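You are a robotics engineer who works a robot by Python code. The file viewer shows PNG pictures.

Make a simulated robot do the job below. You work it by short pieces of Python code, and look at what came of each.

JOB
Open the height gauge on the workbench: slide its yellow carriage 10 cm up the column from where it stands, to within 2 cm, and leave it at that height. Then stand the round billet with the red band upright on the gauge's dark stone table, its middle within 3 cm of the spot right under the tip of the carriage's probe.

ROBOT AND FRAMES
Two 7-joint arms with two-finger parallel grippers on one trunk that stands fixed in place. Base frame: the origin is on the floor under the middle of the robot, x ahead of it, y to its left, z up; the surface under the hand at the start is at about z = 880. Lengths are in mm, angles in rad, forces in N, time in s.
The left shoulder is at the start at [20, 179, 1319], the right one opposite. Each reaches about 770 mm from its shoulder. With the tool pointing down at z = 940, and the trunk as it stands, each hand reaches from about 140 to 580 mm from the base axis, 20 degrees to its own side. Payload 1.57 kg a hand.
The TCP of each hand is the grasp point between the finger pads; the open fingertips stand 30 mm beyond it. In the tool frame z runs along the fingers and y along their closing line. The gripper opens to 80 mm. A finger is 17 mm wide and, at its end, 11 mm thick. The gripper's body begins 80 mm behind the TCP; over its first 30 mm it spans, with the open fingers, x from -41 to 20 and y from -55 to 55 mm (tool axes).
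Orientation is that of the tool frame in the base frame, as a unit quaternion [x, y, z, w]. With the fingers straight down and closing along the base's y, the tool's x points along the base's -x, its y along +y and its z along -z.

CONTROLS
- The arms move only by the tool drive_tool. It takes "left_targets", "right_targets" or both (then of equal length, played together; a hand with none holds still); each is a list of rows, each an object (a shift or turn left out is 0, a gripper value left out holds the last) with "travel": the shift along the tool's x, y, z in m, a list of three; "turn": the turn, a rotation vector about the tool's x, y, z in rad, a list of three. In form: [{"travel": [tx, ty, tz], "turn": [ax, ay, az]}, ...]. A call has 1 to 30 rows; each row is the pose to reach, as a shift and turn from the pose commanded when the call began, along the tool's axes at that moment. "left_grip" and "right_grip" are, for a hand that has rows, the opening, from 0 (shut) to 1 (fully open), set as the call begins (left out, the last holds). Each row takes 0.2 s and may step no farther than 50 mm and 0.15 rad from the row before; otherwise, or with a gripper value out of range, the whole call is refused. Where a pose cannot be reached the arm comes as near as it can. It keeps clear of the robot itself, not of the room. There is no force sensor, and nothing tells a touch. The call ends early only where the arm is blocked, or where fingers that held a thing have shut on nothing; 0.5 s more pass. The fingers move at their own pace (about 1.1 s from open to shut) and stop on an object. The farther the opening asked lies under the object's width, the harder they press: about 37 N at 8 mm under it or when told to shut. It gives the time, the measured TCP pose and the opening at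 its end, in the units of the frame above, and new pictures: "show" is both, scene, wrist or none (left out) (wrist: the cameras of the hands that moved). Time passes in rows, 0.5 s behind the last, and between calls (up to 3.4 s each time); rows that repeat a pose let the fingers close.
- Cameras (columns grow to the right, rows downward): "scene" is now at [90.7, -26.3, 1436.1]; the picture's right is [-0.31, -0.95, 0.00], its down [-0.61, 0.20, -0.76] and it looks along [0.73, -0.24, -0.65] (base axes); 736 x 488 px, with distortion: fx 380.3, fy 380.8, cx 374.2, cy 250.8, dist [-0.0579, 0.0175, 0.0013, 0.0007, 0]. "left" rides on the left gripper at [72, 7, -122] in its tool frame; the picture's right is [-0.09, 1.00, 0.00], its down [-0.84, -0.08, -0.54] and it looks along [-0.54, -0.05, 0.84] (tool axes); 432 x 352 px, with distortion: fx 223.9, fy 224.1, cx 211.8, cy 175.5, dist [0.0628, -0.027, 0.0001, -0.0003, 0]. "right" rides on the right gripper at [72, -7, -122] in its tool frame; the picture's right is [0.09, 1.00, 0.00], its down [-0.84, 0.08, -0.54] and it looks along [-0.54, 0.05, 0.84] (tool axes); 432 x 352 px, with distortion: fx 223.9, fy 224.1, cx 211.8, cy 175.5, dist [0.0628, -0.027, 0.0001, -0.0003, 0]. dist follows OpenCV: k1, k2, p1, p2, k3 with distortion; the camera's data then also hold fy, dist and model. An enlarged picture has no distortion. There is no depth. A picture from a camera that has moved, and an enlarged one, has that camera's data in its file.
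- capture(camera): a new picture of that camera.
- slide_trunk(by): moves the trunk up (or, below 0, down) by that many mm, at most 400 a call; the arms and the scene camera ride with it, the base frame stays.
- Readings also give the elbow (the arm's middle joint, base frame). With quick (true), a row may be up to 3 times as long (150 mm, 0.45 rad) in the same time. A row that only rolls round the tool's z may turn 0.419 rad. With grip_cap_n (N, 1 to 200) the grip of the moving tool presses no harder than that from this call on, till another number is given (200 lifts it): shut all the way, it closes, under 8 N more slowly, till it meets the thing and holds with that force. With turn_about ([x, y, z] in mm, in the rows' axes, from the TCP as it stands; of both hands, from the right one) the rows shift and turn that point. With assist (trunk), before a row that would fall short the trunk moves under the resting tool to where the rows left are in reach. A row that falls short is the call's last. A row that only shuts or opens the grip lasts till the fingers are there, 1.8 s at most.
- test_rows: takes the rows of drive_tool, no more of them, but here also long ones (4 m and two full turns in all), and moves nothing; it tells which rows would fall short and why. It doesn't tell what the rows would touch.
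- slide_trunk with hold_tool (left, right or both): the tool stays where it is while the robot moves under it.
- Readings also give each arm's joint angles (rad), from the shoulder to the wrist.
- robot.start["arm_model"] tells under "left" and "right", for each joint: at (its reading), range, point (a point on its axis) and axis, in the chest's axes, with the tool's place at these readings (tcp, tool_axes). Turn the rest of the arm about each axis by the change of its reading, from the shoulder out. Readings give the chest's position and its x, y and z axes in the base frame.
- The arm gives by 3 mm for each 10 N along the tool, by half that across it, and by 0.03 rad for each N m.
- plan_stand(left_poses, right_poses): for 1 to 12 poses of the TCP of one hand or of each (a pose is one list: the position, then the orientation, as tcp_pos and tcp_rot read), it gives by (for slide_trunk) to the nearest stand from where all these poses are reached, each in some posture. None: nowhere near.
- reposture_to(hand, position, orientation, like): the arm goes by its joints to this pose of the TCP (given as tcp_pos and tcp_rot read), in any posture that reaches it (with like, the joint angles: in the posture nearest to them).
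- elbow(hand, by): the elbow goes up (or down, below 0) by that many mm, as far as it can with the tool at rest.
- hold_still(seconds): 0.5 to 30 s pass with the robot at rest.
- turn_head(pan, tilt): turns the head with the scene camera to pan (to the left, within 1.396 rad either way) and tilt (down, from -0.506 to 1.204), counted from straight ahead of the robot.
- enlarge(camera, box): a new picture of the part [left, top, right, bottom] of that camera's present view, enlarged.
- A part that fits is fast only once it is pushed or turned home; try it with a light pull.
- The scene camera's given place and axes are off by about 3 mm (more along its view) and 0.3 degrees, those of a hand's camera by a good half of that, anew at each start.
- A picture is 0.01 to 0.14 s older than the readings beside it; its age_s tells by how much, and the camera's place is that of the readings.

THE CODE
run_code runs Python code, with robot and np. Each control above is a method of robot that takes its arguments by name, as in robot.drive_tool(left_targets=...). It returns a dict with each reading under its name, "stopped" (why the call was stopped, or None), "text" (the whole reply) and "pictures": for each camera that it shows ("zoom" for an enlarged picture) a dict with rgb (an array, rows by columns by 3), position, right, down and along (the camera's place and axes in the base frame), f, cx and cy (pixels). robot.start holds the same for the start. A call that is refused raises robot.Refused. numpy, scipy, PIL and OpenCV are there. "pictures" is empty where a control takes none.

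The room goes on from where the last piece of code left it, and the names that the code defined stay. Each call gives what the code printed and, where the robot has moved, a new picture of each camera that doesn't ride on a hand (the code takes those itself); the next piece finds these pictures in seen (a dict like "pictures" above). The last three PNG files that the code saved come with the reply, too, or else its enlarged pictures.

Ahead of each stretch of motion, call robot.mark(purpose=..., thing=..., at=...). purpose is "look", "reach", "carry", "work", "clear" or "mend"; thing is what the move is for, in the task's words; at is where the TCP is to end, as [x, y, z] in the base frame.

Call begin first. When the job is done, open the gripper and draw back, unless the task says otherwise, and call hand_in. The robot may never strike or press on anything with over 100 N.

Request:
begin()

```text
The code runs in /workdir/runs/start0.
time_s: 0.0
left_tcp_pos: [394.5, -73.9, 1261.0]
left_tcp_rot: [0.0, 1.0, -0.001, 0.0]
left_finger_gap: 79.8
left_joint angles: [1.81, 0.058, -1.356, 1.325, -1.388, 1.845, -1.824]
left_elbow: [304.7, 168.1, 1394.0]
right_tcp_pos: [252.2, -311.6, 1360.7]
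right_tcp_rot: [-0.001, 1.0, 0.0, 0.001]
right_finger_gap: 80.0
right_joint angles: [0.117, 2.084, 0.459, 1.925, -0.857, 1.864, -2.585]
right_elbow: [25.0, -426.2, 1477.2]
trunk travel left (down, up): [-372.0, 198.0]
chest position: [0.2, 0.1, 1317.9]
chest axes: [[1.0, 0.0, 0.0], [0.0, 1.0, 0.0], [0.0, 0.0, 1.0]]
head pan, tilt: [-0.314, 0.703]
at 0 s; pictures: scene
```

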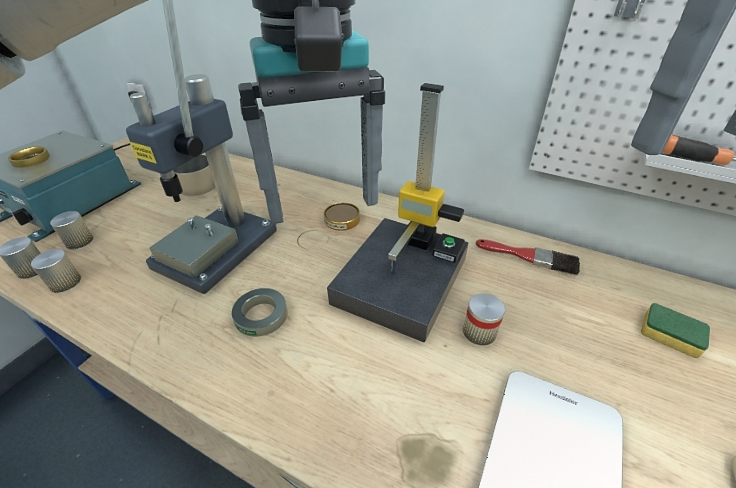

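```python
print(robot.start.keys())
print(robot.start['text'])
print(robot.start['arm_model'])
from PIL import Image
z1=robot.enlarge(camera='scene', box=[320,160,520,350])
z2=robot.enlarge(camera='scene', box=[380,170,480,280])
z3=robot.enlarge(camera='scene', box=[370,70,490,200])
for k,v in z1['pictures']['zoom'].items():
    print(k, v if k!='rgb' else v.shape)
```

```text
dict_keys(['stopped', 'text', 'time_s', 'left_tcp_pos', 'left_tcp_rot', 'left_finger_gap', 'left_joint angles', 'left_elbow', 'right_tcp_pos', 'right_tcp_rot', 'right_finger_gap', 'right_joint angles', 'right_elbow', 'trunk travel left (down, up)', 'chest position', 'chest axes', 'head pan, tilt', 'pictures', 'arm_model'])
time_s: 0.0
left_tcp_pos: [394.5, -73.9, 1261.0]
left_tcp_rot: [0.0, 1.0, -0.001, 0.0]
left_finger_gap: 79.8
left_joint angles: [1.81, 0.058, -1.356, 1.325, -1.388, 1.845, -1.824]
left_elbow: [304.7, 168.1, 1394.0]
right_tcp_pos: [252.2, -311.6, 1360.7]
right_tcp_rot: [-0.001, 1.0, 0.0, 0.001]
right_finger_gap: 80.0
right_joint angles: [0.117, 2.084, 0.459, 1.925, -0.857, 1.864, -2.585]
right_elbow: [25.0, -426.2, 1477.2]
trunk travel left (down, up): [-372.0, 198.0]
chest position: [0.2, 0.1, 1317.9]
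chest axes: [[1.0, 0.0, 0.0], [0.0, 1.0, 0.0], [0.0, 0.0, 1.0]]
head pan, tilt: [-0.314, 0.703]
{'left': {'at': [1.80921, 0.05812, -1.35612, 1.3247, -1.38789, 1.84516, -1.82387], 'range': [[-1.15192, 2.96706], [-0.40143, 2.56563], [-2.56563, 2.56563], [0.03491, 2.51327], [-2.86234, 2.86234], [-2.00713, 2.00713], [-3.00197, 3.00197]], 'point': [[20.0, 113.2, 0.0], [20.0, 179.2, 0.0], [104.7, 184.3, 20.6], [302.6, 168.5, 74.9], [350.0, 96.7, 103.2], [394.0, -73.6, 152.7], [394.0, -73.7, 97.7]], 'axis': [[0.0, -1.0, 0.0], [-0.2361, 0.0, 0.9717], [-0.9701, -0.0581, -0.2357], [0.2427, -0.2128, -0.9465], [-0.241, 0.9318, -0.2713], [0.9681, 0.2504, -0.0001], [0.0, 0.0004, 1.0]], 'slides': [False, False, False, False, False, False, False], 'tcp': [394.0, -73.7, -57.3], 'tool_axes': [[-1.0, 0.0, 0.0], [0.0, 1.0, -0.0004], [0.0, -0.0004, -1.0]]}, 'right': {'at': [0.11729, 2.08445, 0.45937, 1.9251, -0.85643, 1.86384, -2.58431], 'range': [[-1.15192, 2.96706], [-0.40143, 2.56563], [-2.56563, 2.56563], [0.03491, 2.51327], [-2.86234, 2.86234], [-2.00713, 2.00713], [-3.00197, 3.00197]], 'point': [[20.0, -113.2, 0.0], [20.0, -179.2, 0.0], [15.0, -255.3, 42.6], [27.2, -426.7, 155.9], [103.8, -404.1, 198.5], [252.3, -311.5, 251.3], [252.3, -311.5, 196.3]], 'axis': [[0.0, -1.0, 0.0], [-0.9931, 0.0, -0.1171], [-0.0575, -0.8709, 0.488], [-0.5318, 0.4405, 0.7233], [0.8124, 0.5065, 0.2888], [-0.5291, 0.8486, 0.0], [0.0, 0.0, -1.0]], 'slides': [False, False, False, False, False, False, False], 'tcp': [252.3, -311.5, 41.3], 'tool_axes': [[-1.0, -0.0002, 0.0], [-0.0002, 1.0, 0.0], [0.0, 0.0, -1.0]]}}
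position [  90.7  -26.3 1436.1]
right [-0.3095 -0.9509  0.    ]
down [-0.6147  0.2001 -0.763 ]
along [ 0.7255 -0.2361 -0.6465]
f 964.2
cx 250.1
cy 232.8
age_s 0.049
rgb (486, 736, 3)
at 0 s; pictures: 002_zoom.png, 003_zoom.png, 004_zoom.png
```

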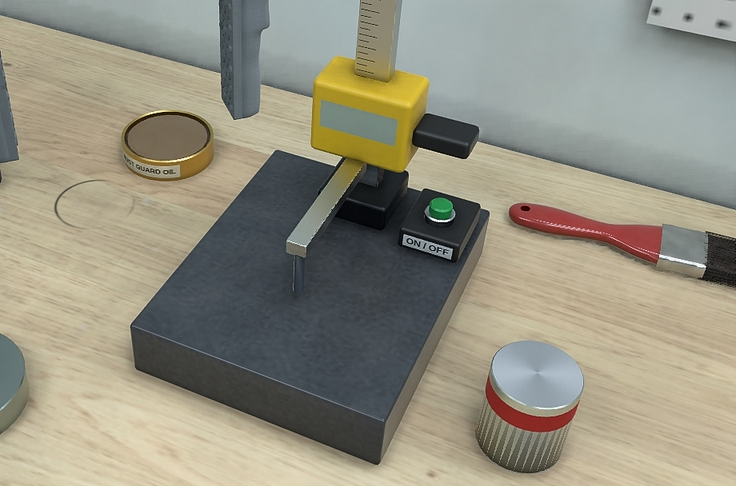

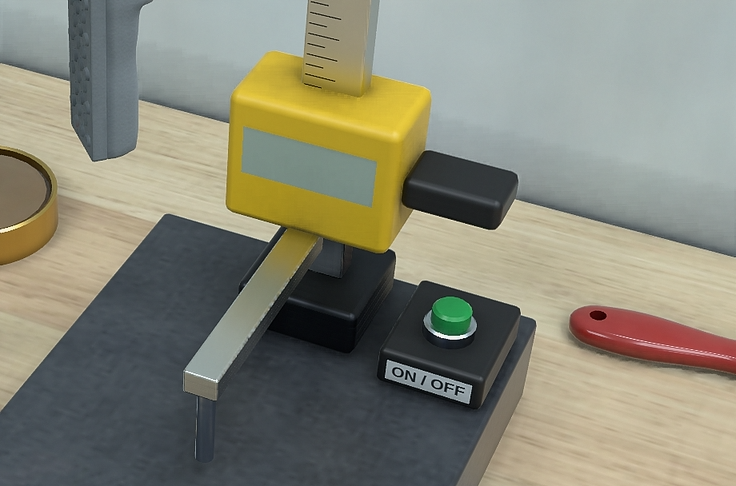

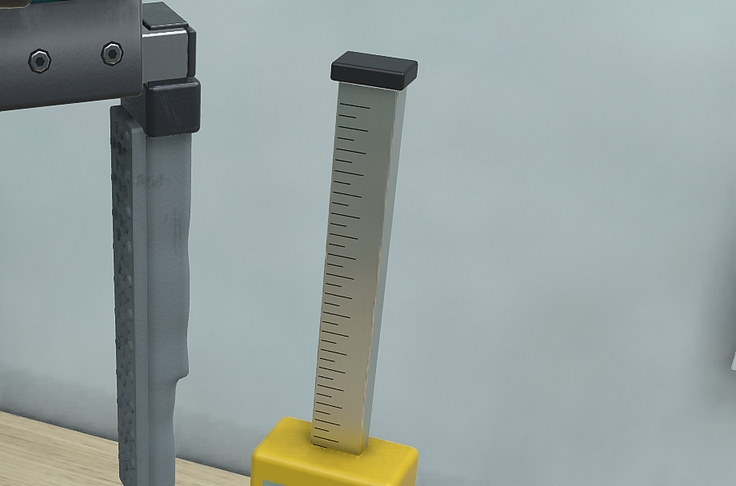

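```python
L=robot.capture(camera='left'); R=robot.capture(camera='right'); S=robot.capture(camera='scene')
for n,c in (('left',L),('right',R),('scene',S)):
    p=c['pictures'][n]
    print({k:v for k,v in p.items() if k!='rgb'})
    im=Image.fromarray(p['rgb']); im.resize((im.width*2,im.height*2),Image.LANCZOS).save(n+'.png')
```

```text
{'position': array([ 322.4,  -66.3, 1382.5]), 'right': array([ 0.0916,  0.9958, -0.0016]), 'down': array([ 0.8377, -0.0762,  0.5408]), 'along': array([ 0.5384, -0.0509, -0.8412]), 'f': 223.9, 'cx': 211.8, 'cy': 175.5, 'fy': 224.1, 'dist': array([ 0.0628, -0.027 ,  0.0001, -0.0003,  0.    ]), 'model': 'radial', 'age_s': 0.049}
{'position': array([ 180.7, -317.6, 1482.9]), 'right': array([-0.0928,  0.9957,  0.0014]), 'down': array([0.8372, 0.0773, 0.5415]), 'along': array([ 0.5391,  0.0514, -0.8407]), 'f': 223.9, 'cx': 211.8, 'cy': 175.5, 'fy': 224.1, 'dist': array([ 0.0628, -0.027 ,  0.0001, -0.0003,  0.    ]), 'model': 'radial', 'age_s': 0.028}
{'position': array([  90.7,  -26.3, 1436.1]), 'right': array([-0.3095, -0.9509,  0.    ]), 'down': array([-0.6147,  0.2001, -0.763 ]), 'along': array([ 0.7255, -0.2361, -0.6465]), 'f': 380.3, 'cx': 374.2, 'cy': 250.8, 'fy': 380.8, 'dist': array([-0.0579,  0.0175,  0.0013,  0.0007,  0.    ]), 'model': 'radial', 'age_s': 0.049}
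at 0 s; pictures: left.png, right.png, scene.png
```

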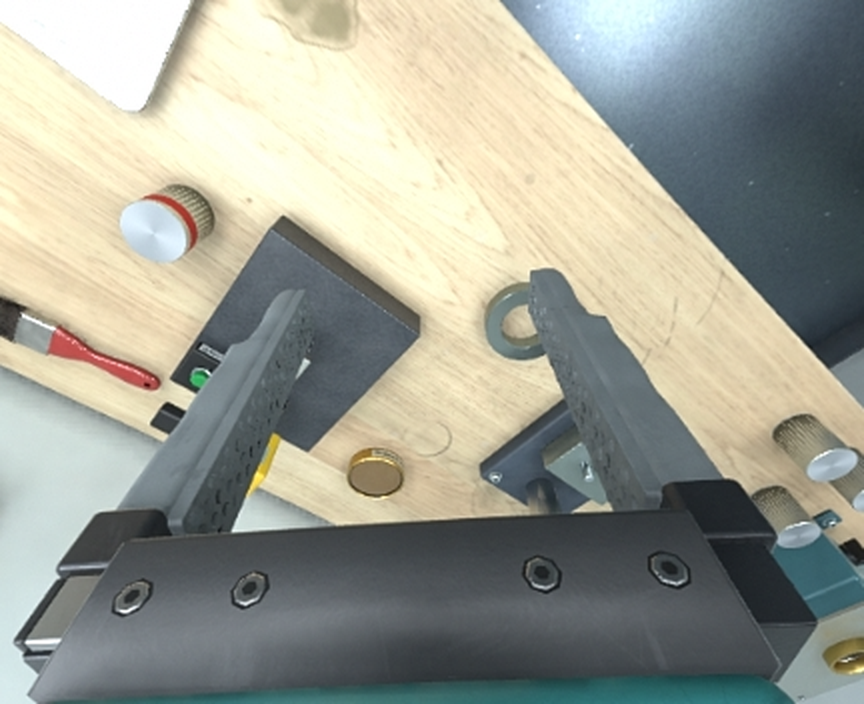

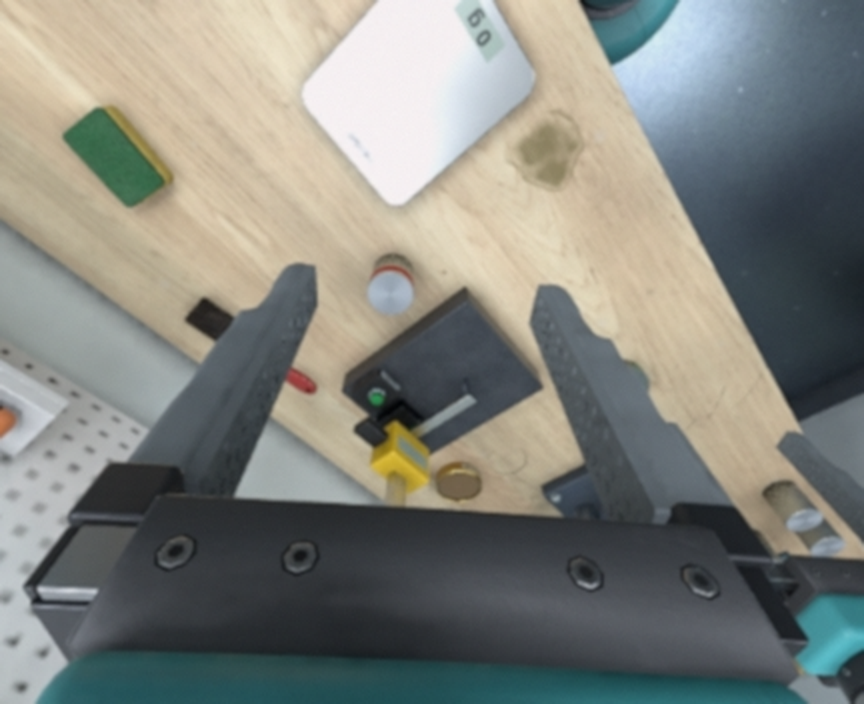

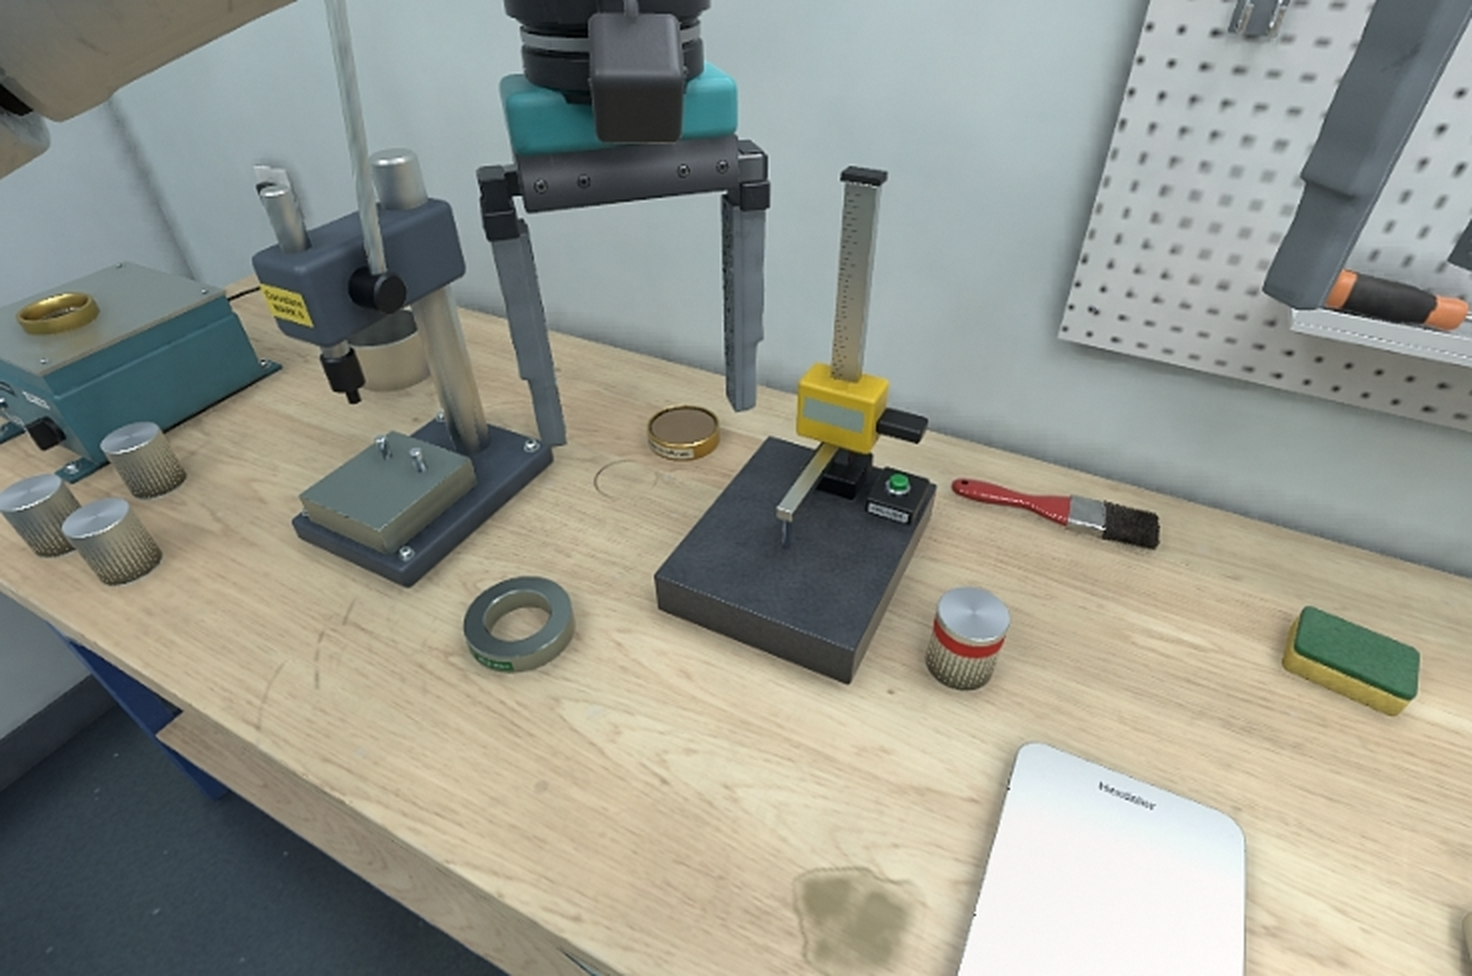

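```python
zl=robot.enlarge(camera='left', box=[50,80,230,260])['pictures']['zoom']
zr=robot.enlarge(camera='right', box=[150,115,290,260])['pictures']['zoom']
zr2=robot.enlarge(camera='right', box=[165,180,245,255])['pictures']['zoom']
for z in (zl,zr,zr2): print({k:(v if k!='rgb' else v.shape) for k,v in z.items()})
```

```text
{'position': array([ 322.4,  -66.3, 1382.5]), 'right': array([ 0.0916,  0.9958, -0.0016]), 'down': array([ 0.8377, -0.0762,  0.5408]), 'along': array([ 0.5384, -0.0509, -0.8412]), 'f': 439.1, 'cx': 352.8, 'cy': 185.1, 'age_s': 0.049, 'rgb': (349, 432, 3)}
{'position': array([ 180.7, -317.6, 1482.9]), 'right': array([-0.0928,  0.9957,  0.0014]), 'down': array([0.8372, 0.0773, 0.5415]), 'along': array([ 0.5391,  0.0514, -0.8407]), 'f': 543.7, 'cx': 196.3, 'cy': 146.0, 'age_s': 0.028, 'rgb': (349, 432, 3)}
{'position': array([ 180.7, -317.6, 1482.9]), 'right': array([-0.0928,  0.9957,  0.0014]), 'down': array([0.8372, 0.0773, 0.5415]), 'along': array([ 0.5391,  0.0514, -0.8407]), 'f': 1052.3, 'cx': 247.7, 'cy': -21.2, 'age_s': 0.028, 'rgb': (349, 432, 3)}
at 0 s; pictures: 008_zoom.png, 009_zoom.png, 010_zoom.png
```

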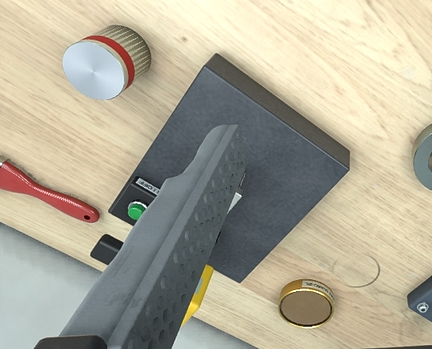

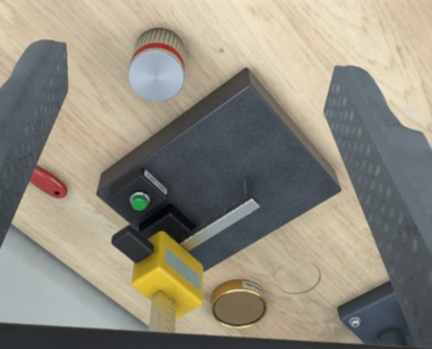

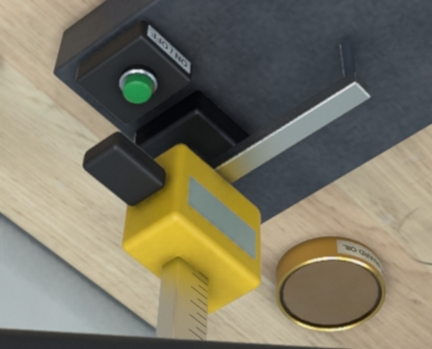

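```python
import cv2
from scipy.spatial.transform import Rotation as Rot
Z1=z1['pictures']['zoom'];Z2=z2['pictures']['zoom'];Z3=z3['pictures']['zoom']
def ray(p,u,v):
    if 'dist' in p:
        K=np.array([[p['f'],0,p['cx']],[0,p.get('fy',p['f']),p['cy']],[0,0,1]])
        x,y=cv2.undistortPoints(np.array([[[u,v]]],float),K,np.array(p['dist']))[0,0]
    else:
        x=(u-p['cx'])/p['f'];y=(v-p['cy'])/p['f']
    d=np.array(p['along'])+x*np.array(p['right'])+y*np.array(p['down'])
    return np.array(p['position'],float),d/np.linalg.norm(d)
def proj(p,X):
    d=np.array(X,float)-p['position']
    c=np.array([d@p['right'],d@p['down'],d@p['along']])
    if 'dist' in p:
        K=np.array([[p['f'],0,p['cx']],[0,p.get('fy',p['f']),p['cy']],[0,0,1]])
        return cv2.projectPoints(c[None],np.zeros(3),np.zeros(3),K,np.array(p['dist']))[0].ravel()
    return np.array([p['cx']+p['f']*c[0]/c[2],p['cy']+p['f']*c[1]/c[2]])
def tri(*obs):
    A=np.zeros((3,3));b=np.zeros(3);rs=[ray(*o) for o in obs]
    for o,d in rs:
        M=np.eye(3)-np.outer(d,d);A+=M;b+=M@o
    X=np.linalg.solve(A,b)
    return X.round(1),[round(float(np.linalg.norm(np.cross(X-o,d))),1) for o,d in rs]
def onz(p,u,v,z):
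    o,d=ray(p,u,v);return (o+d*(z-o[2])/d[2]).round(1)
print('table front right top',tri((Z1,385,421),(zl,205,66),(zr,248,82)))
print('table front right bot',tri((Z1,379,463),(zl,216,53),(zr,247,68)))
print('table front left top',tri((Z1,131,326),(zl,349,168),(zr,341,189)))
print('table back left top',tri((Z1,277,150),(zl,241,282)))
print('table back right top',tri((Z1,489,211),(zl,108,211),(zr,97,193)))
print('button',tri((Z2,451,309),(zl,135,211),(zr2,137,90)))
print('billet top',tri((Z1,537,375),(zl,94,70),(zr,156,76)))
print('probe bar end top L',tri((Z2,184,372),(zr2,370,96)))
print('probe bar end top R',tri((Z2,217,379),(zr2,356,82)))
print('probe tip',tri((Z2,204,460),(zr2,346,42)))
print('carr front right top',tri((Z2,396,134),(zr2,177,213)))
print('carr front left top',tri((Z2,232,95),(zr2,259,280)))
print('carr back right top',tri((Z2,430,88),(zr2,124,246)))
print('carr front right bot',tri((Z2,386,252),(zr2,181,146)))
print('tab outer front top',tri((Z2,502,203),(zr2,113,137)))
print('tab outer back top',tri((Z2,517,173),(zr2,85,163)))
print('tab inner front top',tri((Z2,406,180),(zr2,163,180)))
print('tab inner back top',tri((Z2,426,151),(zr2,132,204)))
```

```text
table front right top (array([ 448.1, -234.5,  929.7]), [1.8, 2.9, 3.1])
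table front right bot (array([ 446.8, -232.8,  889.4]), [2.2, 2.3, 1.5])
table front left top (array([583.4, -95.4, 932.8]), [0.5, 2.1, 1.9])
table back left top (array([ 764. , -270. ,  927.6]), [1.1, 1.1])
table back right top (array([ 616.5, -403.4,  936. ]), [1.1, 2.0, 2.4])
button (array([ 599.3, -347. ,  969.6]), [0.8, 0.2, 0.9])
billet top (array([ 437. , -337.1,  952.3]), [1.2, 1.4, 1.1])
probe bar end top L (array([ 567.9, -208.2,  996.6]), [0.2, 0.2])
probe bar end top R (array([ 556.8, -218.3,  998.9]), [0.1, 0.1])
probe tip (array([ 567.3, -218.4,  944.9]), [0.1, 0.1])
carr front right top (array([ 612.6, -316.2, 1059.3]), [1.2, 1.2])
carr front left top (array([ 666.6, -264.7, 1056.1]), [1.3, 1.3])
carr back right top (array([ 640.4, -345. , 1060.1]), [0.9, 0.9])
carr front right bot (array([ 613.3, -317.5, 1000. ]), [0.9, 0.9])
tab outer front top (array([ 584. , -355. , 1033.9]), [2.5, 2.5])
tab outer back top (array([ 602.3, -370.7, 1035.2]), [1.2, 1.2])
tab inner front top (array([ 615. , -325.6, 1032.3]), [1.8, 1.8])
tab inner back top (array([ 633.6, -343.2, 1032.9]), [0.6, 0.6])
at 0 s; pictures: none, as the robot has not moved
```

```python
def zoom(cam,box,name=None,scale=2):
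    z=robot.enlarge(camera=cam, box=box)['pictures']['zoom']
    if name:
        im=Image.fromarray(z['rgb']); im.resize((im.width*scale,im.height*scale),Image.BICUBIC).save(name)
    return z
A1=zoom('scene',[385,175,485,241],'a1.png')
A2=zoom('scene',[440,285,540,351],'a2.png')
A3=zoom('right',[170,195,225,250],'a3.png',3)
for z in (A1,A2,A3): print(z['f'],z['cx'],z['cy'],z['rgb'].shape)
```

```text
2777.4 -78.8 557.7 (486, 736, 3)
2743.9 -475.6 -245.4 (486, 736, 3)
1435.4 307.1 -124.9 (349, 432, 3)
at 0 s; pictures: a1.png, a2.png, a3.png
```

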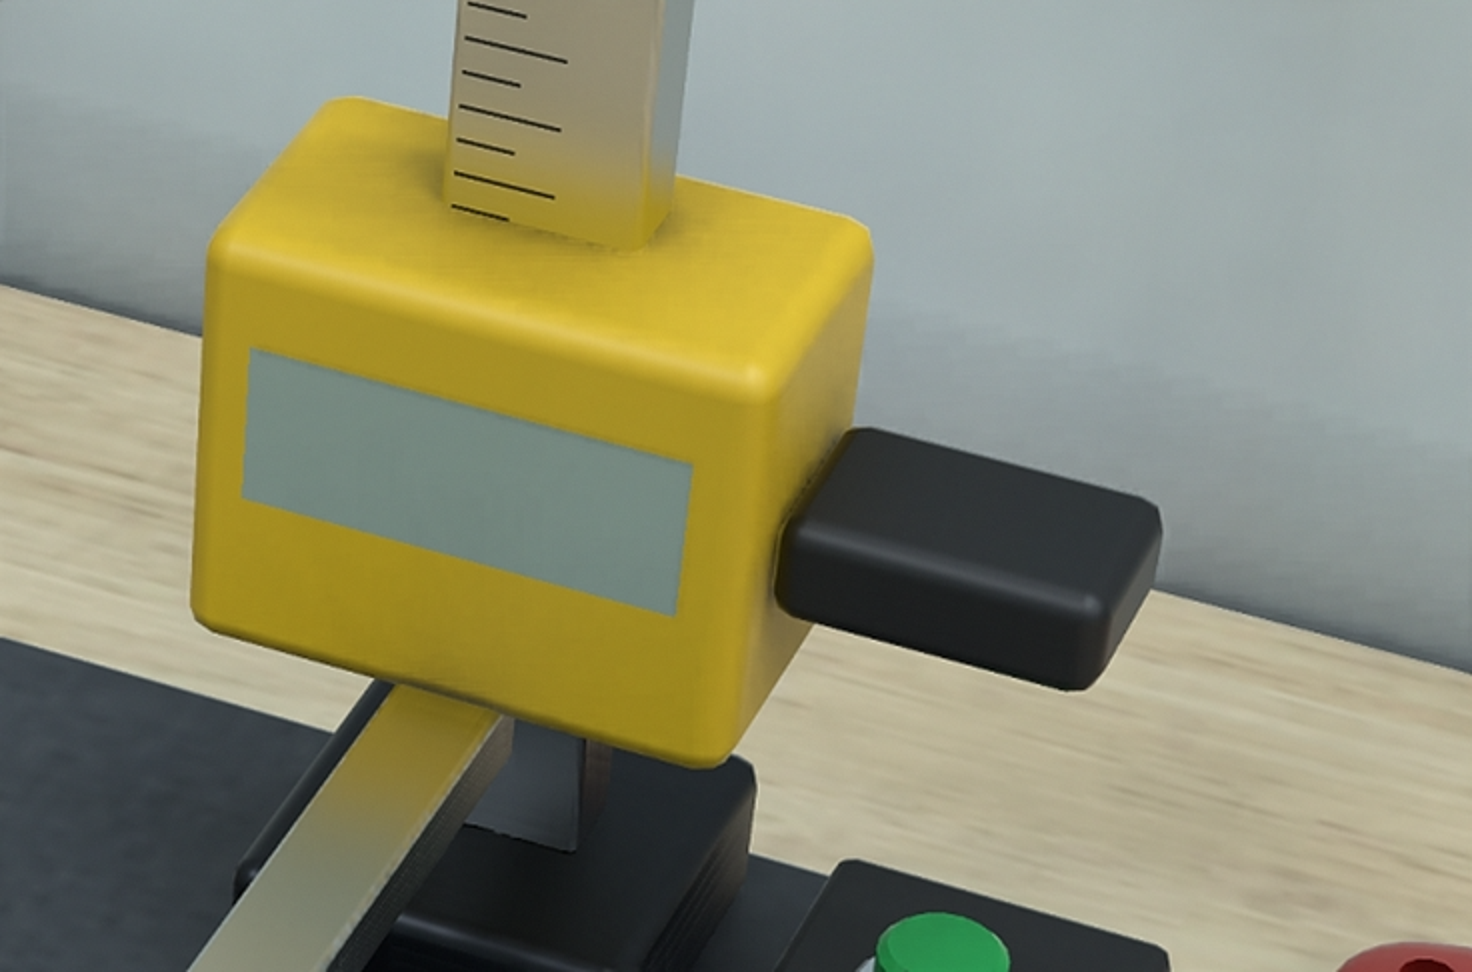

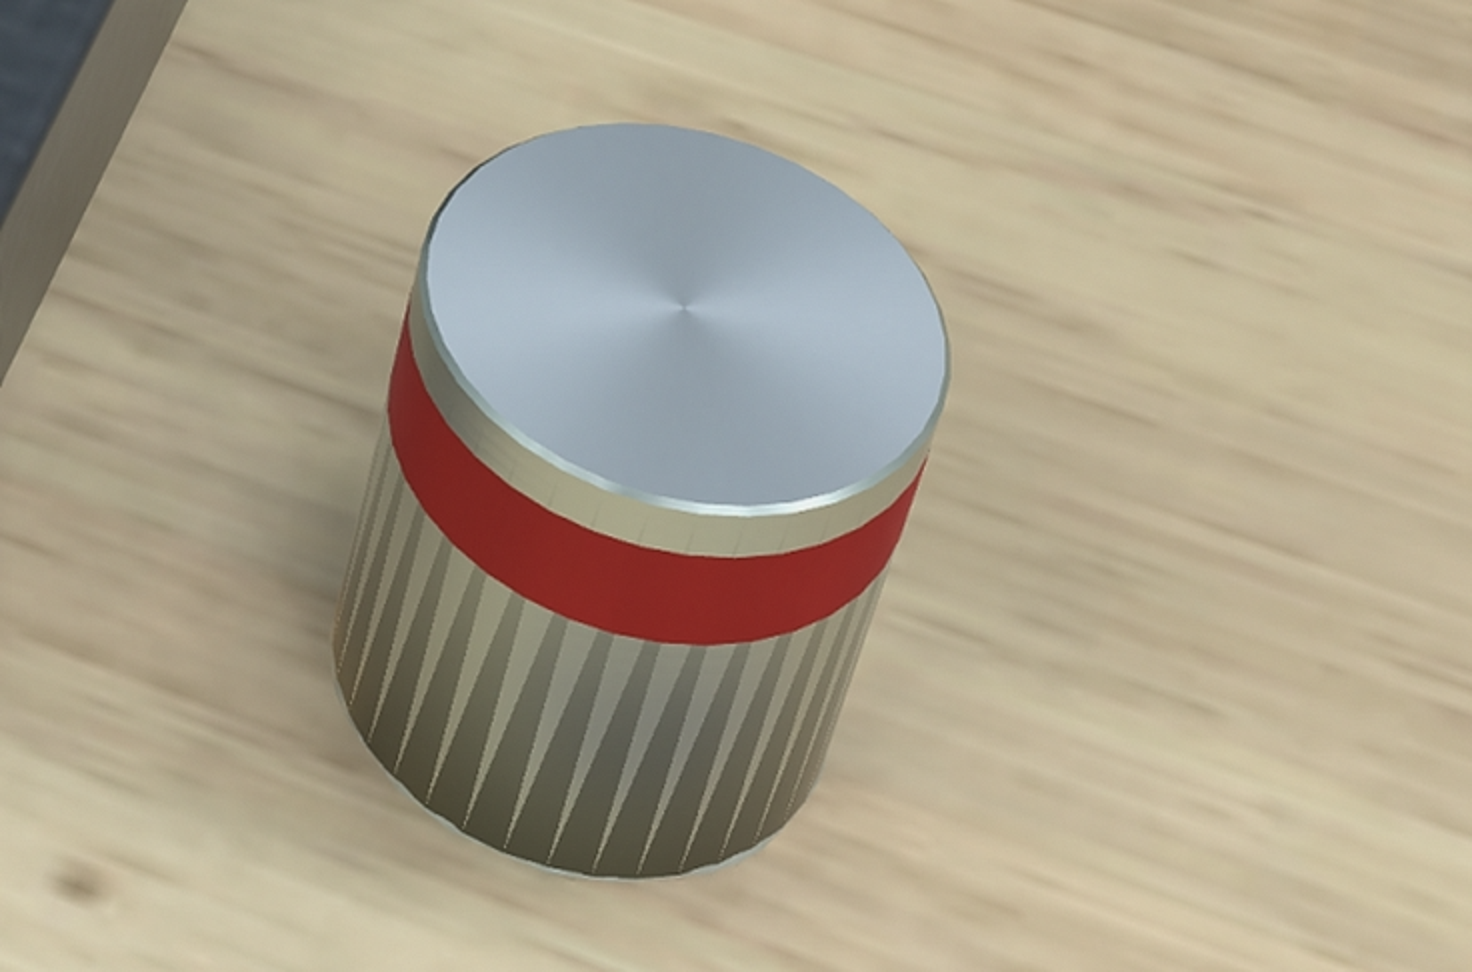

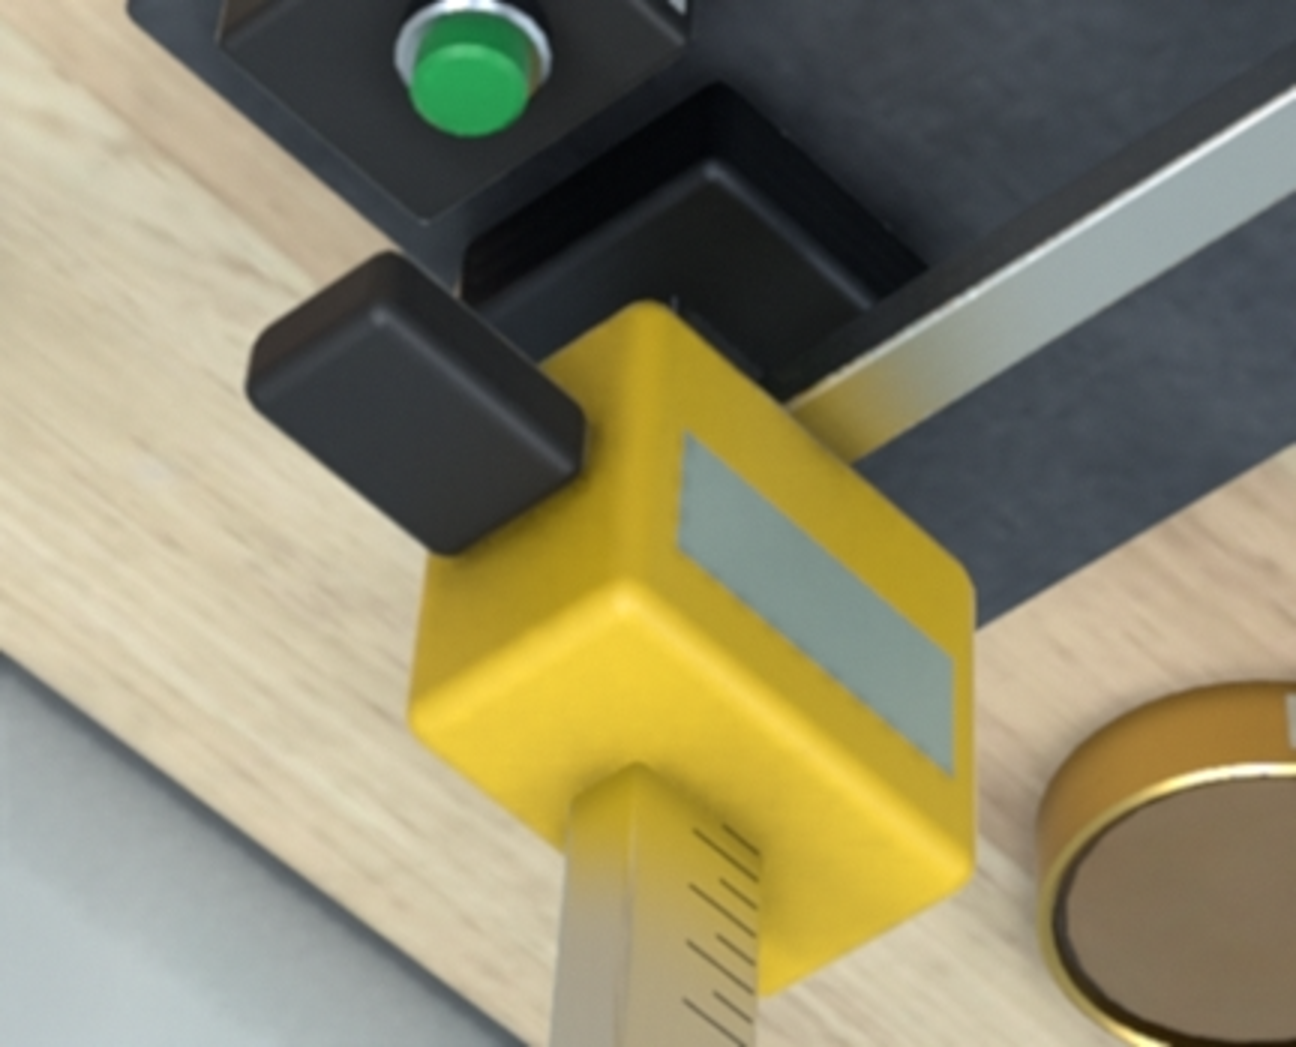

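```python
def s(z,u,v,k): return (z,(u+.5)/k-.5,(v+.5)/k-.5)
D={}
D['dTL']=tri(s(A1,250,348,2),s(A3,953,778,3))
D['dTR']=tri(s(A1,693,464,2),s(A3,677,543,3))
D['dBR']=tri(s(A1,675,617,2),s(A3,685,429,3))
D['dBL']=tri(s(A1,242,497,2),s(A3,953,659,3))
D['tabOFT']=tri(s(A1,1092,602,2),s(A3,380,316,3))
D['tabIFT']=tri(s(A1,797,525,2),s(A3,567,471,3))
D['tabOBT']=tri(s(A1,1152,505,2),s(A3,252,392,3))
D['tabIBT']=tri(s(A1,862,430,2),s(A3,447,550,3))
D['tabOFB']=tri(s(A1,1080,688,2),s(A3,390,254,3))
D['carFRT']=tri(s(A1,757,377,2),s(A3,625,600,3))
for k,v in D.items(): print(k,v)
# billet
from scipy.optimize import least_squares
top=[(640,123),(520,143),(432,225),(950,350),(900,238),(790,160),(560,470),(750,515),(860,492),(460,370)]
bot=[(340,690),(398,778),(465,830),(550,866),(640,880),(720,864),(790,812)]
for zt in (948,952):
    P=np.array([onz(*s(A2,u,v,2),zt)[:2] for u,v in top])
    r=least_squares(lambda q:np.linalg.norm(P-q[:2],axis=1)-q[2],[437,-337,30]);print(zt,r.x,np.abs(r.fun).max(),onz(*s(A2,685,308,2),zt))
    for zb in (875,880,885,890):
        B=np.array([onz(*s(A2,u,v,2),zb)[:2] for u,v in bot]);print('  ',zb,(np.linalg.norm(B-r.x[:2],axis=1)).round(1))
print('column top', [onz(Z3,374,60,z) for z in (1230,1250,1270)])
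```

```text
dTL (array([ 661.1, -267.7, 1044.4]), [0.0, 0.0])
dTR (array([ 617.3, -310.8, 1044.9]), [0.3, 0.3])
dBR (array([ 617.5, -310.8, 1021.4]), [0.0, 0.0])
dBL (array([ 660.6, -267.6, 1021.4]), [0.0, 0.0])
tabOFT (array([ 589.7, -354.3, 1032.8]), [0.1, 0.1])
tabIFT (array([ 617.7, -327.1, 1031.9]), [0.3, 0.3])
tabOBT (array([ 605.9, -371.7, 1032.9]), [0.6, 0.6])
tabIBT (array([ 633.1, -343.5, 1033.5]), [0.3, 0.3])
tabOFB (array([ 589.2, -354.3, 1020. ]), [0.1, 0.1])
carFRT (array([ 616. , -317.5, 1057.5]), [0.1, 0.1])
948 [ 440.55753239 -342.06762284   30.28899743] 0.7203804327101331 [ 441.1 -342.3  948. ]
   875 [29.3 27.2 26.5 26.5 27.3 27.9 28.8]
   880 [30.7 30.4 30.3 30.4 30.8 30.4 29.7]
   885 [32.7 33.6 34.1 34.3 34.4 33.3 31.2]
   890 [35.1 37.1 38.  38.3 38.  36.4 33.1]
952 [ 437.69478087 -339.49183976   30.04084594] 0.6474214565246328 [ 438.3 -339.7  952. ]
   875 [28.1 24.4 22.8 22.7 24.  25.6 28.2]
   880 [29.1 27.3 26.6 26.5 27.4 27.8 28.5]
   885 [30.7 30.4 30.4 30.5 30.9 30.4 29.6]
   890 [32.7 33.7 34.3 34.5 34.4 33.3 31.1]
column top [array([ 720.9, -338.8, 1230. ]), array([ 659.8, -308.5, 1250. ]), array([ 598.6, -278.2, 1270. ])]
at 0 s; pictures: none, as the robot has not moved
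```

```python
AM=robot.start['arm_model']['right']
q0=np.array(AM['at']);rng=np.array(AM['range']);PT=np.array(AM['point']);AX=np.array(AM['axis']);AX/=np.linalg.norm(AX,axis=1)[:,None]
chest=np.array(robot.start['chest position'])
def fk(q,pts=False):
    Rm=np.eye(3);t=np.zeros(3);out=[]
    for i in range(7):
        out.append(Rm@PT[i]+t+chest)
        Ri=Rot.from_rotvec(AX[i]*(q[i]-q0[i])).as_matrix()
        t=t+Rm@(PT[i]-Ri@PT[i]);Rm=Rm@Ri
    p=Rm@np.array(AM['tcp'])+t+chest;Rt=Rm@np.array(AM['tool_axes']).T
    return (p,Rt,np.array(out)) if pts else (p,Rt)
def ik(p,Rt,qi,w=0.5):
    def f(q):
        a,b=fk(q)
        return np.r_[a-p,300*Rot.from_matrix(b@Rt.T).as_rotvec(),w*(q-qi)]
    r=least_squares(f,np.clip(qi,rng[:,0]+.03,rng[:,1]-.03),bounds=(rng[:,0]+.02,rng[:,1]-.02))
    return r.x,np.linalg.norm(r.fun[:6])
def ori(az,tilt,roll):
    # az: heading of fingers, tilt: below the horizontal, roll 0: camera below, +90: camera left, -90: camera right
    a,t=np.radians([az,tilt])
    z=np.array([np.cos(a)*np.cos(t),np.sin(a)*np.cos(t),-np.sin(t)]);y=np.array([-np.sin(a),np.cos(a),0]);x=np.cross(y,z)
    return np.c_[x,y,z]@Rot.from_rotvec([0,0,np.radians(roll)]).as_matrix()
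from scipy.spatial.transform import Slerp
def follow(q,p1,R1,n=14):
    p,Rm=fk(q);sl=Slerp([0,1],Rot.from_matrix([Rm,R1]));e=0
    for t in np.linspace(0,1,n+1)[1:]:
        q,err=ik(p+(p1-p)*t,sl(t).as_matrix(),q);e=max(e,err)
    return q,e
tab=np.array([611.5,-349,1026.5]);bil=np.array([439,-340,922.]);plc=np.array([566,-217,968.])
np.set_printoptions(precision=2,suppress=True,linewidth=150)
for az in (-45,-30,-15):
  for roll in (-90,90):
    q,e=follow(q0,tab,ori(az,0,roll));print('tab',az,roll,q,round(e,1),fk(q,1)[2][3])
    if az==-30:
      for r2 in (0,180):
        q2,e=follow(q,bil,ori(-30,35,r2));print('   bil',r2,q2,round(e,1),fk(q2,1)[2][3])
        q3,e=follow(q2,plc,ori(-10,35,r2));print('   plc',r2,q3,round(e,1),fk(q3,1)[2][3])
```

```text
tab -45 -90 [-1.13  2.55  0.29  1.75 -2.84  1.26 -2.12] 146.6 [ 253.96 -335.98 1397.62]
tab -45 90 [ 0.66 -0.23  0.67  0.88 -2.53 -0.49 -2.7 ] 37.8 [ 214.2  -129.49 1104.55]
tab -30 -90 [-1.13  2.55  0.33  1.72 -2.84  1.14 -2.2 ] 138.1 [ 254.37 -335.07 1398.2 ]
   bil 0 [-1.13  2.55  0.09  2.02 -2.84  0.94 -0.42] 86.1 [ 251.62 -340.51 1395.38]
   plc 0 [-1.13  2.55  0.37  1.85 -2.84  0.69 -0.81] 94.1 [ 254.79 -334.11 1398.86]
   bil 180 [-1.13  2.55  0.03  2.13 -2.84  1.08 -2.98] 184.6 [ 250.81 -341.9  1394.89]
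   plc 180 [-1.13  2.55  0.29  2.02 -2.84  0.92 -2.98] 295.6 [ 254.03 -335.83 1397.72]
tab -30 90 [ 0.5  -0.15  0.55  1.1  -2.56 -0.15 -2.53] 0.1 [ 181.31 -149.25 1075.48]
   bil 0 [-0.15  0.24  0.33  1.78 -2.84  0.76 -2.98] 78.3 [   4.7  -256.72 1036.21]
   plc 0 [ 1.63  0.46 -2.55  1.52 -2.84  0.84 -0.85] 43.8 [ 289.27 -293.9  1311.71]
   bil 180 [-0.05 -0.04  0.29  1.8  -0.28 -0.81 -2.83] 21.9 [  31.8  -176.05 1025.55]
   plc 180 [ 0.29 -0.02  0.05  1.54 -0.17 -0.88 -2.98] 0.0 [ 129.84 -175.29 1046.65]
tab -15 -90 [-1.13  2.55  0.37  1.66 -2.84  0.97 -2.31] 156.4 [ 254.75 -334.19 1398.8 ]
tab -15 90 [ 0.37  0.14  0.22  1.16 -2.79 -0.02 -1.87] 0.0 [ 149.53 -225.34 1059.54]
at 0 s; pictures: none, as the robot has not moved
```

```python
rs=np.random.RandomState(0)
def allik(p,Rt,n=25):
    out=[]
    for i in range(n):
        q,e=ik(p,Rt,rs.uniform(rng[:,0],rng[:,1]),w=0.02)
        if e<1: out.append(q)
    out.sort(key=lambda q:(q[5]>0,q[2]))
    res=[]
    for q in out:
        if not res or np.abs(q-res[-1]).max()>0.3: res.append(q)
    return res
for nm,p,o in (('tab',tab,(-35,0,90)),('tab',tab,(-35,0,-90)),('bil',bil,(-25,40,0)),('bil',bil,(-25,35,180)),('plc',plc,(-10,40,0)),('plc',plc,(-10,35,180))):
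    print(nm,o)
    for q in allik(p,ori(*o)): print('   ',q,fk(q,1)[2][3].round())
```

```text
tab (-35, 0, 90)
    [ 1.28  0.5  -2.27  1.05 -0.1  -1.3  -2.25] [ 270. -300. 1224.]
    [ 0.76  0.56 -1.14  1.05 -0.77 -1.09 -2.73] [ 208. -313. 1137.]
    [ 0.51  0.34 -0.44  1.05 -1.21 -0.81 -2.96] [ 179. -264. 1087.]
    [ 0.48 -0.05  0.3   1.05 -1.92 -0.38 -2.96] [ 179. -172. 1072.]
    [ 0.52 -0.15  0.49  1.05 -2.27 -0.29 -2.79] [ 186. -149. 1079.]
    [ 0.8  -0.38  1.23  1.05  2.07 -0.33 -1.45] [ 228.  -95. 1130.]
    [ 1.38 -0.19  2.55  1.05  0.99 -0.96 -1.49] [ 299. -138. 1239.]
    [ 0.5   0.32 -0.41  1.05  1.91  0.79  0.18] [ 178. -261. 1085.]
    [0.46 0.02 0.16 1.05 1.41 0.47 0.13] [ 176. -190. 1070.]
    [ 0.63 -0.28  0.83  1.05 -0.12  0.21  1.06] [ 204. -118. 1099.]
tab (-35, 0, -90)
    [ 1.19  0.55 -2.06  1.05 -0.24 -1.29  0.79] [ 258. -311. 1209.]
    [ 0.92  0.6  -1.49  1.05 -0.57 -1.19  0.55] [ 226. -320. 1165.]
    [ 0.62  0.48 -0.81  1.05 -0.96 -0.98  0.3 ] [ 192. -296. 1112.]
    [ 0.52  0.36 -0.48  1.05 -1.18 -0.83  0.2 ] [ 180. -268. 1089.]
    [ 0.58 -0.24  0.7   1.05 -2.84 -0.22  0.74] [ 197. -128. 1090.]
    [ 0.8  -0.38  1.23  1.05  2.07 -0.33  1.69] [ 228.  -95. 1130.]
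    [ 1.22 -0.34  2.12  1.05  1.28 -0.76  1.78] [ 280. -105. 1207.]
    [ 1.35 -0.23  2.47  1.05  1.04 -0.93  1.68] [ 296. -131. 1234.]
    [ 1.12  0.58 -1.9   1.05  2.81  1.27 -2.42] [ 249. -316. 1197.]
    [ 0.55  0.41 -0.6   1.05  2.05  0.89 -2.91] [ 184. -280. 1097.]
    [ 0.8  -0.38  1.23  1.05 -1.07  0.33 -1.45] [ 228.  -95. 1130.]
    [ 1.27 -0.31  2.24  1.05 -1.94  0.81 -1.39] [ 286. -112. 1216.]
bil (-25, 40, 0)
    [ 1.49  0.92 -2.5   1.82  0.04 -1.04  2.37] [ 208. -400. 1279.]
    [ 0.98  1.1  -1.8   1.82 -0.01 -1.04  1.98] [ 148. -426. 1225.]
    [ 0.62  1.1  -1.33  1.82 -0.03 -1.04  1.77] [ 118. -425. 1194.]
    [ 0.13  0.92 -0.64  1.82 -0.07 -1.03  1.38] [  67. -400. 1132.]
    [-0.03  0.7  -0.31  1.82 -0.09 -1.    1.06] [  39. -359. 1088.]
    [-0.01 -0.06  0.38  1.82 -0.1  -0.92  0.06] [  44. -172. 1026.]
    [ 0.11 -0.28  0.6   1.82 -0.08 -0.89 -0.27] [  74. -115. 1037.]
    [ 1.51 -0.27  2.55  1.82  0.1  -0.92 -2.3 ] [ 303. -117. 1278.]
bil (-25, 35, 180)
    [ 1.46  0.87 -2.55  1.81 -0.05 -1.14 -0.66] [ 216. -392. 1273.]
    [ 1.04  1.06 -1.93  1.81 -0.13 -1.11 -1.02] [ 157. -421. 1226.]
    [ 0.53  1.07 -1.27  1.81 -0.18 -1.06 -1.32] [ 110. -422. 1181.]
    [-0.12  0.25  0.09  1.81 -0.2  -0.84 -2.57] [  13. -254. 1035.]
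    [ 0.14 -0.38  0.73  1.81  0.01 -0.76  2.66] [  81.  -88. 1046.]
    [ 1.46 -0.28  2.55  1.81  0.22 -1.    0.8 ] [ 300. -113. 1264.]
plc (-10, 40, 0)
    [ 1.56  0.59 -2.37  1.53  0.32 -0.8   2.08] [ 274. -324. 1295.]
    [ 1.13  0.75 -1.67  1.53  0.26 -0.92  1.57] [ 229. -357. 1216.]
    [ 0.91  0.74 -1.35  1.53  0.22 -0.96  1.36] [ 209. -355. 1181.]
    [ 0.6   0.62 -0.84  1.53  0.12 -1.01  1.02] [ 178. -330. 1123.]
    [ 0.42  0.4  -0.44  1.53  0.02 -1.03  0.67] [ 154. -280. 1078.]
    [ 0.33  0.08 -0.06  1.53 -0.11 -1.01  0.27] [ 142. -202. 1053.]
    [ 0.44 -0.38  0.5   1.53 -0.26 -0.91 -0.35] [ 160.  -83. 1079.]
    [ 1.65  0.49 -2.55  1.53 -2.82  0.76 -0.88] [ 285. -303. 1315.]
    [ 1.4   0.69 -2.08  1.53 -2.84  0.85 -1.29] [ 255. -345. 1263.]
plc (-10, 35, 180)
    [ 1.49  0.61 -2.3   1.54  0.16 -0.88 -1.01] [ 268. -330. 1279.]
    [ 1.01  0.76 -1.55  1.54  0.08 -0.94 -1.55] [ 216. -358. 1195.]
    [ 0.8   0.73 -1.24  1.54  0.05 -0.95 -1.75] [ 196. -353. 1161.]
    [ 0.58  0.63 -0.88  1.54 -0.01 -0.95 -2.02] [ 171. -333. 1120.]
    [ 0.3   0.18 -0.18  1.54 -0.13 -0.91 -2.71] [ 132. -227. 1052.]
    [ 0.33 -0.24  0.3   1.54 -0.19 -0.84  2.98] [ 137. -118. 1057.]
at 0 s; pictures: none, as the robot has not moved
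```

```python
def show_path(qa,qb,n=10):
    Rp=fk(qa)[1];tot=0;pp=fk(qa)[0];ln=0
    for t in np.linspace(0,1,n+1):
        p,Rm,P=fk(qa+(qb-qa)*t,1);tot+=Rot.from_matrix(Rm@Rp.T).magnitude();Rp=Rm;ln+=np.linalg.norm(p-pp);pp=p
        print('  %.1f'%t,p.round(),'z',Rm[:,2],'x',Rm[:,0],'wrist',P[5].round(),'elb',P[3].round())
    print('  rot',round(tot,2),'len',round(ln))
for roll,j7 in ((-90,0.3),(90,-2.8)):
    Rt=ori(-30,5,roll);pre=tab-90*Rt[:,2]
    q,e=ik(pre,Rt,np.array([0.45,0.5,-0.75,1.3,-0.9,-1.0,j7]),0.1);print(roll,pre,q,e)
    show_path(q0,q)
def rows_to(p0,R0,poses):
    return [dict(travel=(R0.T@(np.array(p)-p0)/1000).tolist(),turn=Rot.from_matrix(R0.T@Rm).as_rotvec().tolist()) for p,Rm in poses]
p0=np.array(robot.start['right_tcp_pos']);R0=Rot.from_quat(robot.start['right_tcp_rot']).as_matrix()
for roll in (-90,90):
    Rt=ori(-30,0,roll)
    print(robot.test_rows(right_targets=rows_to(p0,R0,[(tab-90*Rt[:,2],Rt),(tab,Rt),(tab+[0,0,100],Rt)]))['text'])
```

```text
-90 [ 533.85 -304.17 1034.34] [ 0.36  0.65 -0.75  1.63 -0.8  -1.14  0.05] 4.043732493833911e-05
  0.0 [ 252. -311. 1359.] z [ 0.  0. -1.] x [-1. -0.  0.] wrist [ 252. -311. 1569.] elb [  27. -427. 1474.]
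  0.1 [ 309. -297. 1333.] z [ 0.19  0.3  -0.93] x [-0.93  0.35 -0.08] wrist [ 268. -361. 1529.] elb [  31. -447. 1435.]
  0.2 [ 365. -289. 1320.] z [ 0.39  0.52 -0.76] x [-0.76  0.65  0.07] wrist [ 284. -399. 1479.] elb [  36. -462. 1393.]
  0.3 [ 420. -292. 1311.] z [ 0.57  0.63 -0.52] x [-0.52  0.77  0.37] wrist [ 299. -424. 1421.] elb [  43. -469. 1349.]
  0.4 [ 469. -305. 1298.] z [ 0.74  0.61 -0.29] x [-0.28  0.66  0.7 ] wrist [ 315. -434. 1358.] elb [  52. -470. 1306.]
  0.5 [ 510. -325. 1275.] z [ 0.86  0.5  -0.09] x [-0.1   0.34  0.93] wrist [ 329. -429. 1294.] elb [  62. -463. 1263.]
  0.6 [ 541. -343. 1239.] z [0.95 0.31 0.04] x [-0.01 -0.08  1.  ] wrist [ 341. -408. 1231.] elb [  74. -450. 1222.]
  0.7 [ 559. -354. 1192.] z [0.99 0.09 0.09] x [-0.03 -0.49  0.87] wrist [ 351. -372. 1174.] elb [  87. -431. 1184.]
  0.8 [ 564. -352. 1137.] z [ 0.99 -0.14  0.07] x [-0.15 -0.77  0.62] wrist [ 357. -324. 1123.] elb [ 100. -405. 1150.]
  0.9 [ 556. -335. 1083.] z [ 0.94 -0.33  0.  ] x [-0.32 -0.9   0.3 ] wrist [ 358. -265. 1083.] elb [ 113. -374. 1121.]
  1.0 [ 534. -304. 1034.] z [ 0.86 -0.5  -0.09] x [-0.5  -0.87 -0.  ] wrist [ 353. -200. 1053.] elb [ 126. -339. 1097.]
  rot 4.76 len 558
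90 [ 533.85 -304.17 1034.34] [ 0.48  0.73 -0.96  1.63 -0.72 -1.23 -2.98] 7.676746893059335e-05
  0.0 [ 252. -311. 1359.] z [ 0.  0. -1.] x [-1. -0.  0.] wrist [ 252. -311. 1569.] elb [  27. -427. 1474.]
  0.1 [ 309. -297. 1333.] z [ 0.19  0.31 -0.93] x [-0.98  0.08 -0.18] wrist [ 268. -361. 1529.] elb [  29. -447. 1436.]
  0.2 [ 366. -290. 1319.] z [ 0.39  0.52 -0.76] x [-0.92  0.24 -0.31] wrist [ 284. -400. 1478.] elb [  33. -461. 1397.]
  0.3 [ 421. -294. 1310.] z [ 0.58  0.62 -0.52] x [-0.81  0.45 -0.37] wrist [ 299. -425. 1420.] elb [  41. -469. 1356.]
  0.4 [ 471. -308. 1295.] z [ 0.75  0.6  -0.29] x [-0.67  0.66 -0.36] wrist [ 315. -434. 1357.] elb [  50. -470. 1314.]
  0.5 [ 513. -328. 1270.] z [ 0.87  0.47 -0.11] x [-0.48  0.83 -0.28] wrist [ 329. -427. 1293.] elb [  63. -465. 1274.]
  0.6 [ 544. -346. 1232.] z [0.96 0.28 0.01] x [-0.28  0.95 -0.17] wrist [ 342. -405. 1231.] elb [  77. -454. 1236.]
  0.7 [ 562. -355. 1183.] z [1.   0.07 0.05] x [-0.06  1.   -0.07] wrist [ 353. -369. 1174.] elb [  92. -437. 1200.]
  0.8 [ 566. -351. 1129.] z [ 0.99 -0.15  0.03] x [0.15 0.99 0.01] wrist [ 358. -321. 1124.] elb [ 109. -415. 1169.]
  0.9 [ 556. -334. 1077.] z [ 0.94 -0.34 -0.03] x [0.34 0.94 0.03] wrist [ 359. -263. 1083.] elb [ 126. -387. 1142.]
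  1.0 [ 534. -304. 1034.] z [ 0.86 -0.5  -0.09] x [0.5  0.87 0.  ] wrist [ 353. -200. 1053.] elb [ 143. -356. 1120.]
  rot 2.8 len 558
right hand would fall short: row 1, 2, 3 (row 1: joint 1, 2 at its end (1 is at the shoulder); short by 103.0 mm and 0.419 rad; another posture of the arm reaches the last pose; with assist the robot looks for a place from which the rows are in reach)
right hand would fall short: row 1, 2, 3 (row 1: the arm would meet the robot's body; short by 119.0 mm and 0.663 rad; another posture of the arm reaches the last pose; with assist the robot looks for a place from which the rows are in reach)
at 0 s; pictures: scene
```

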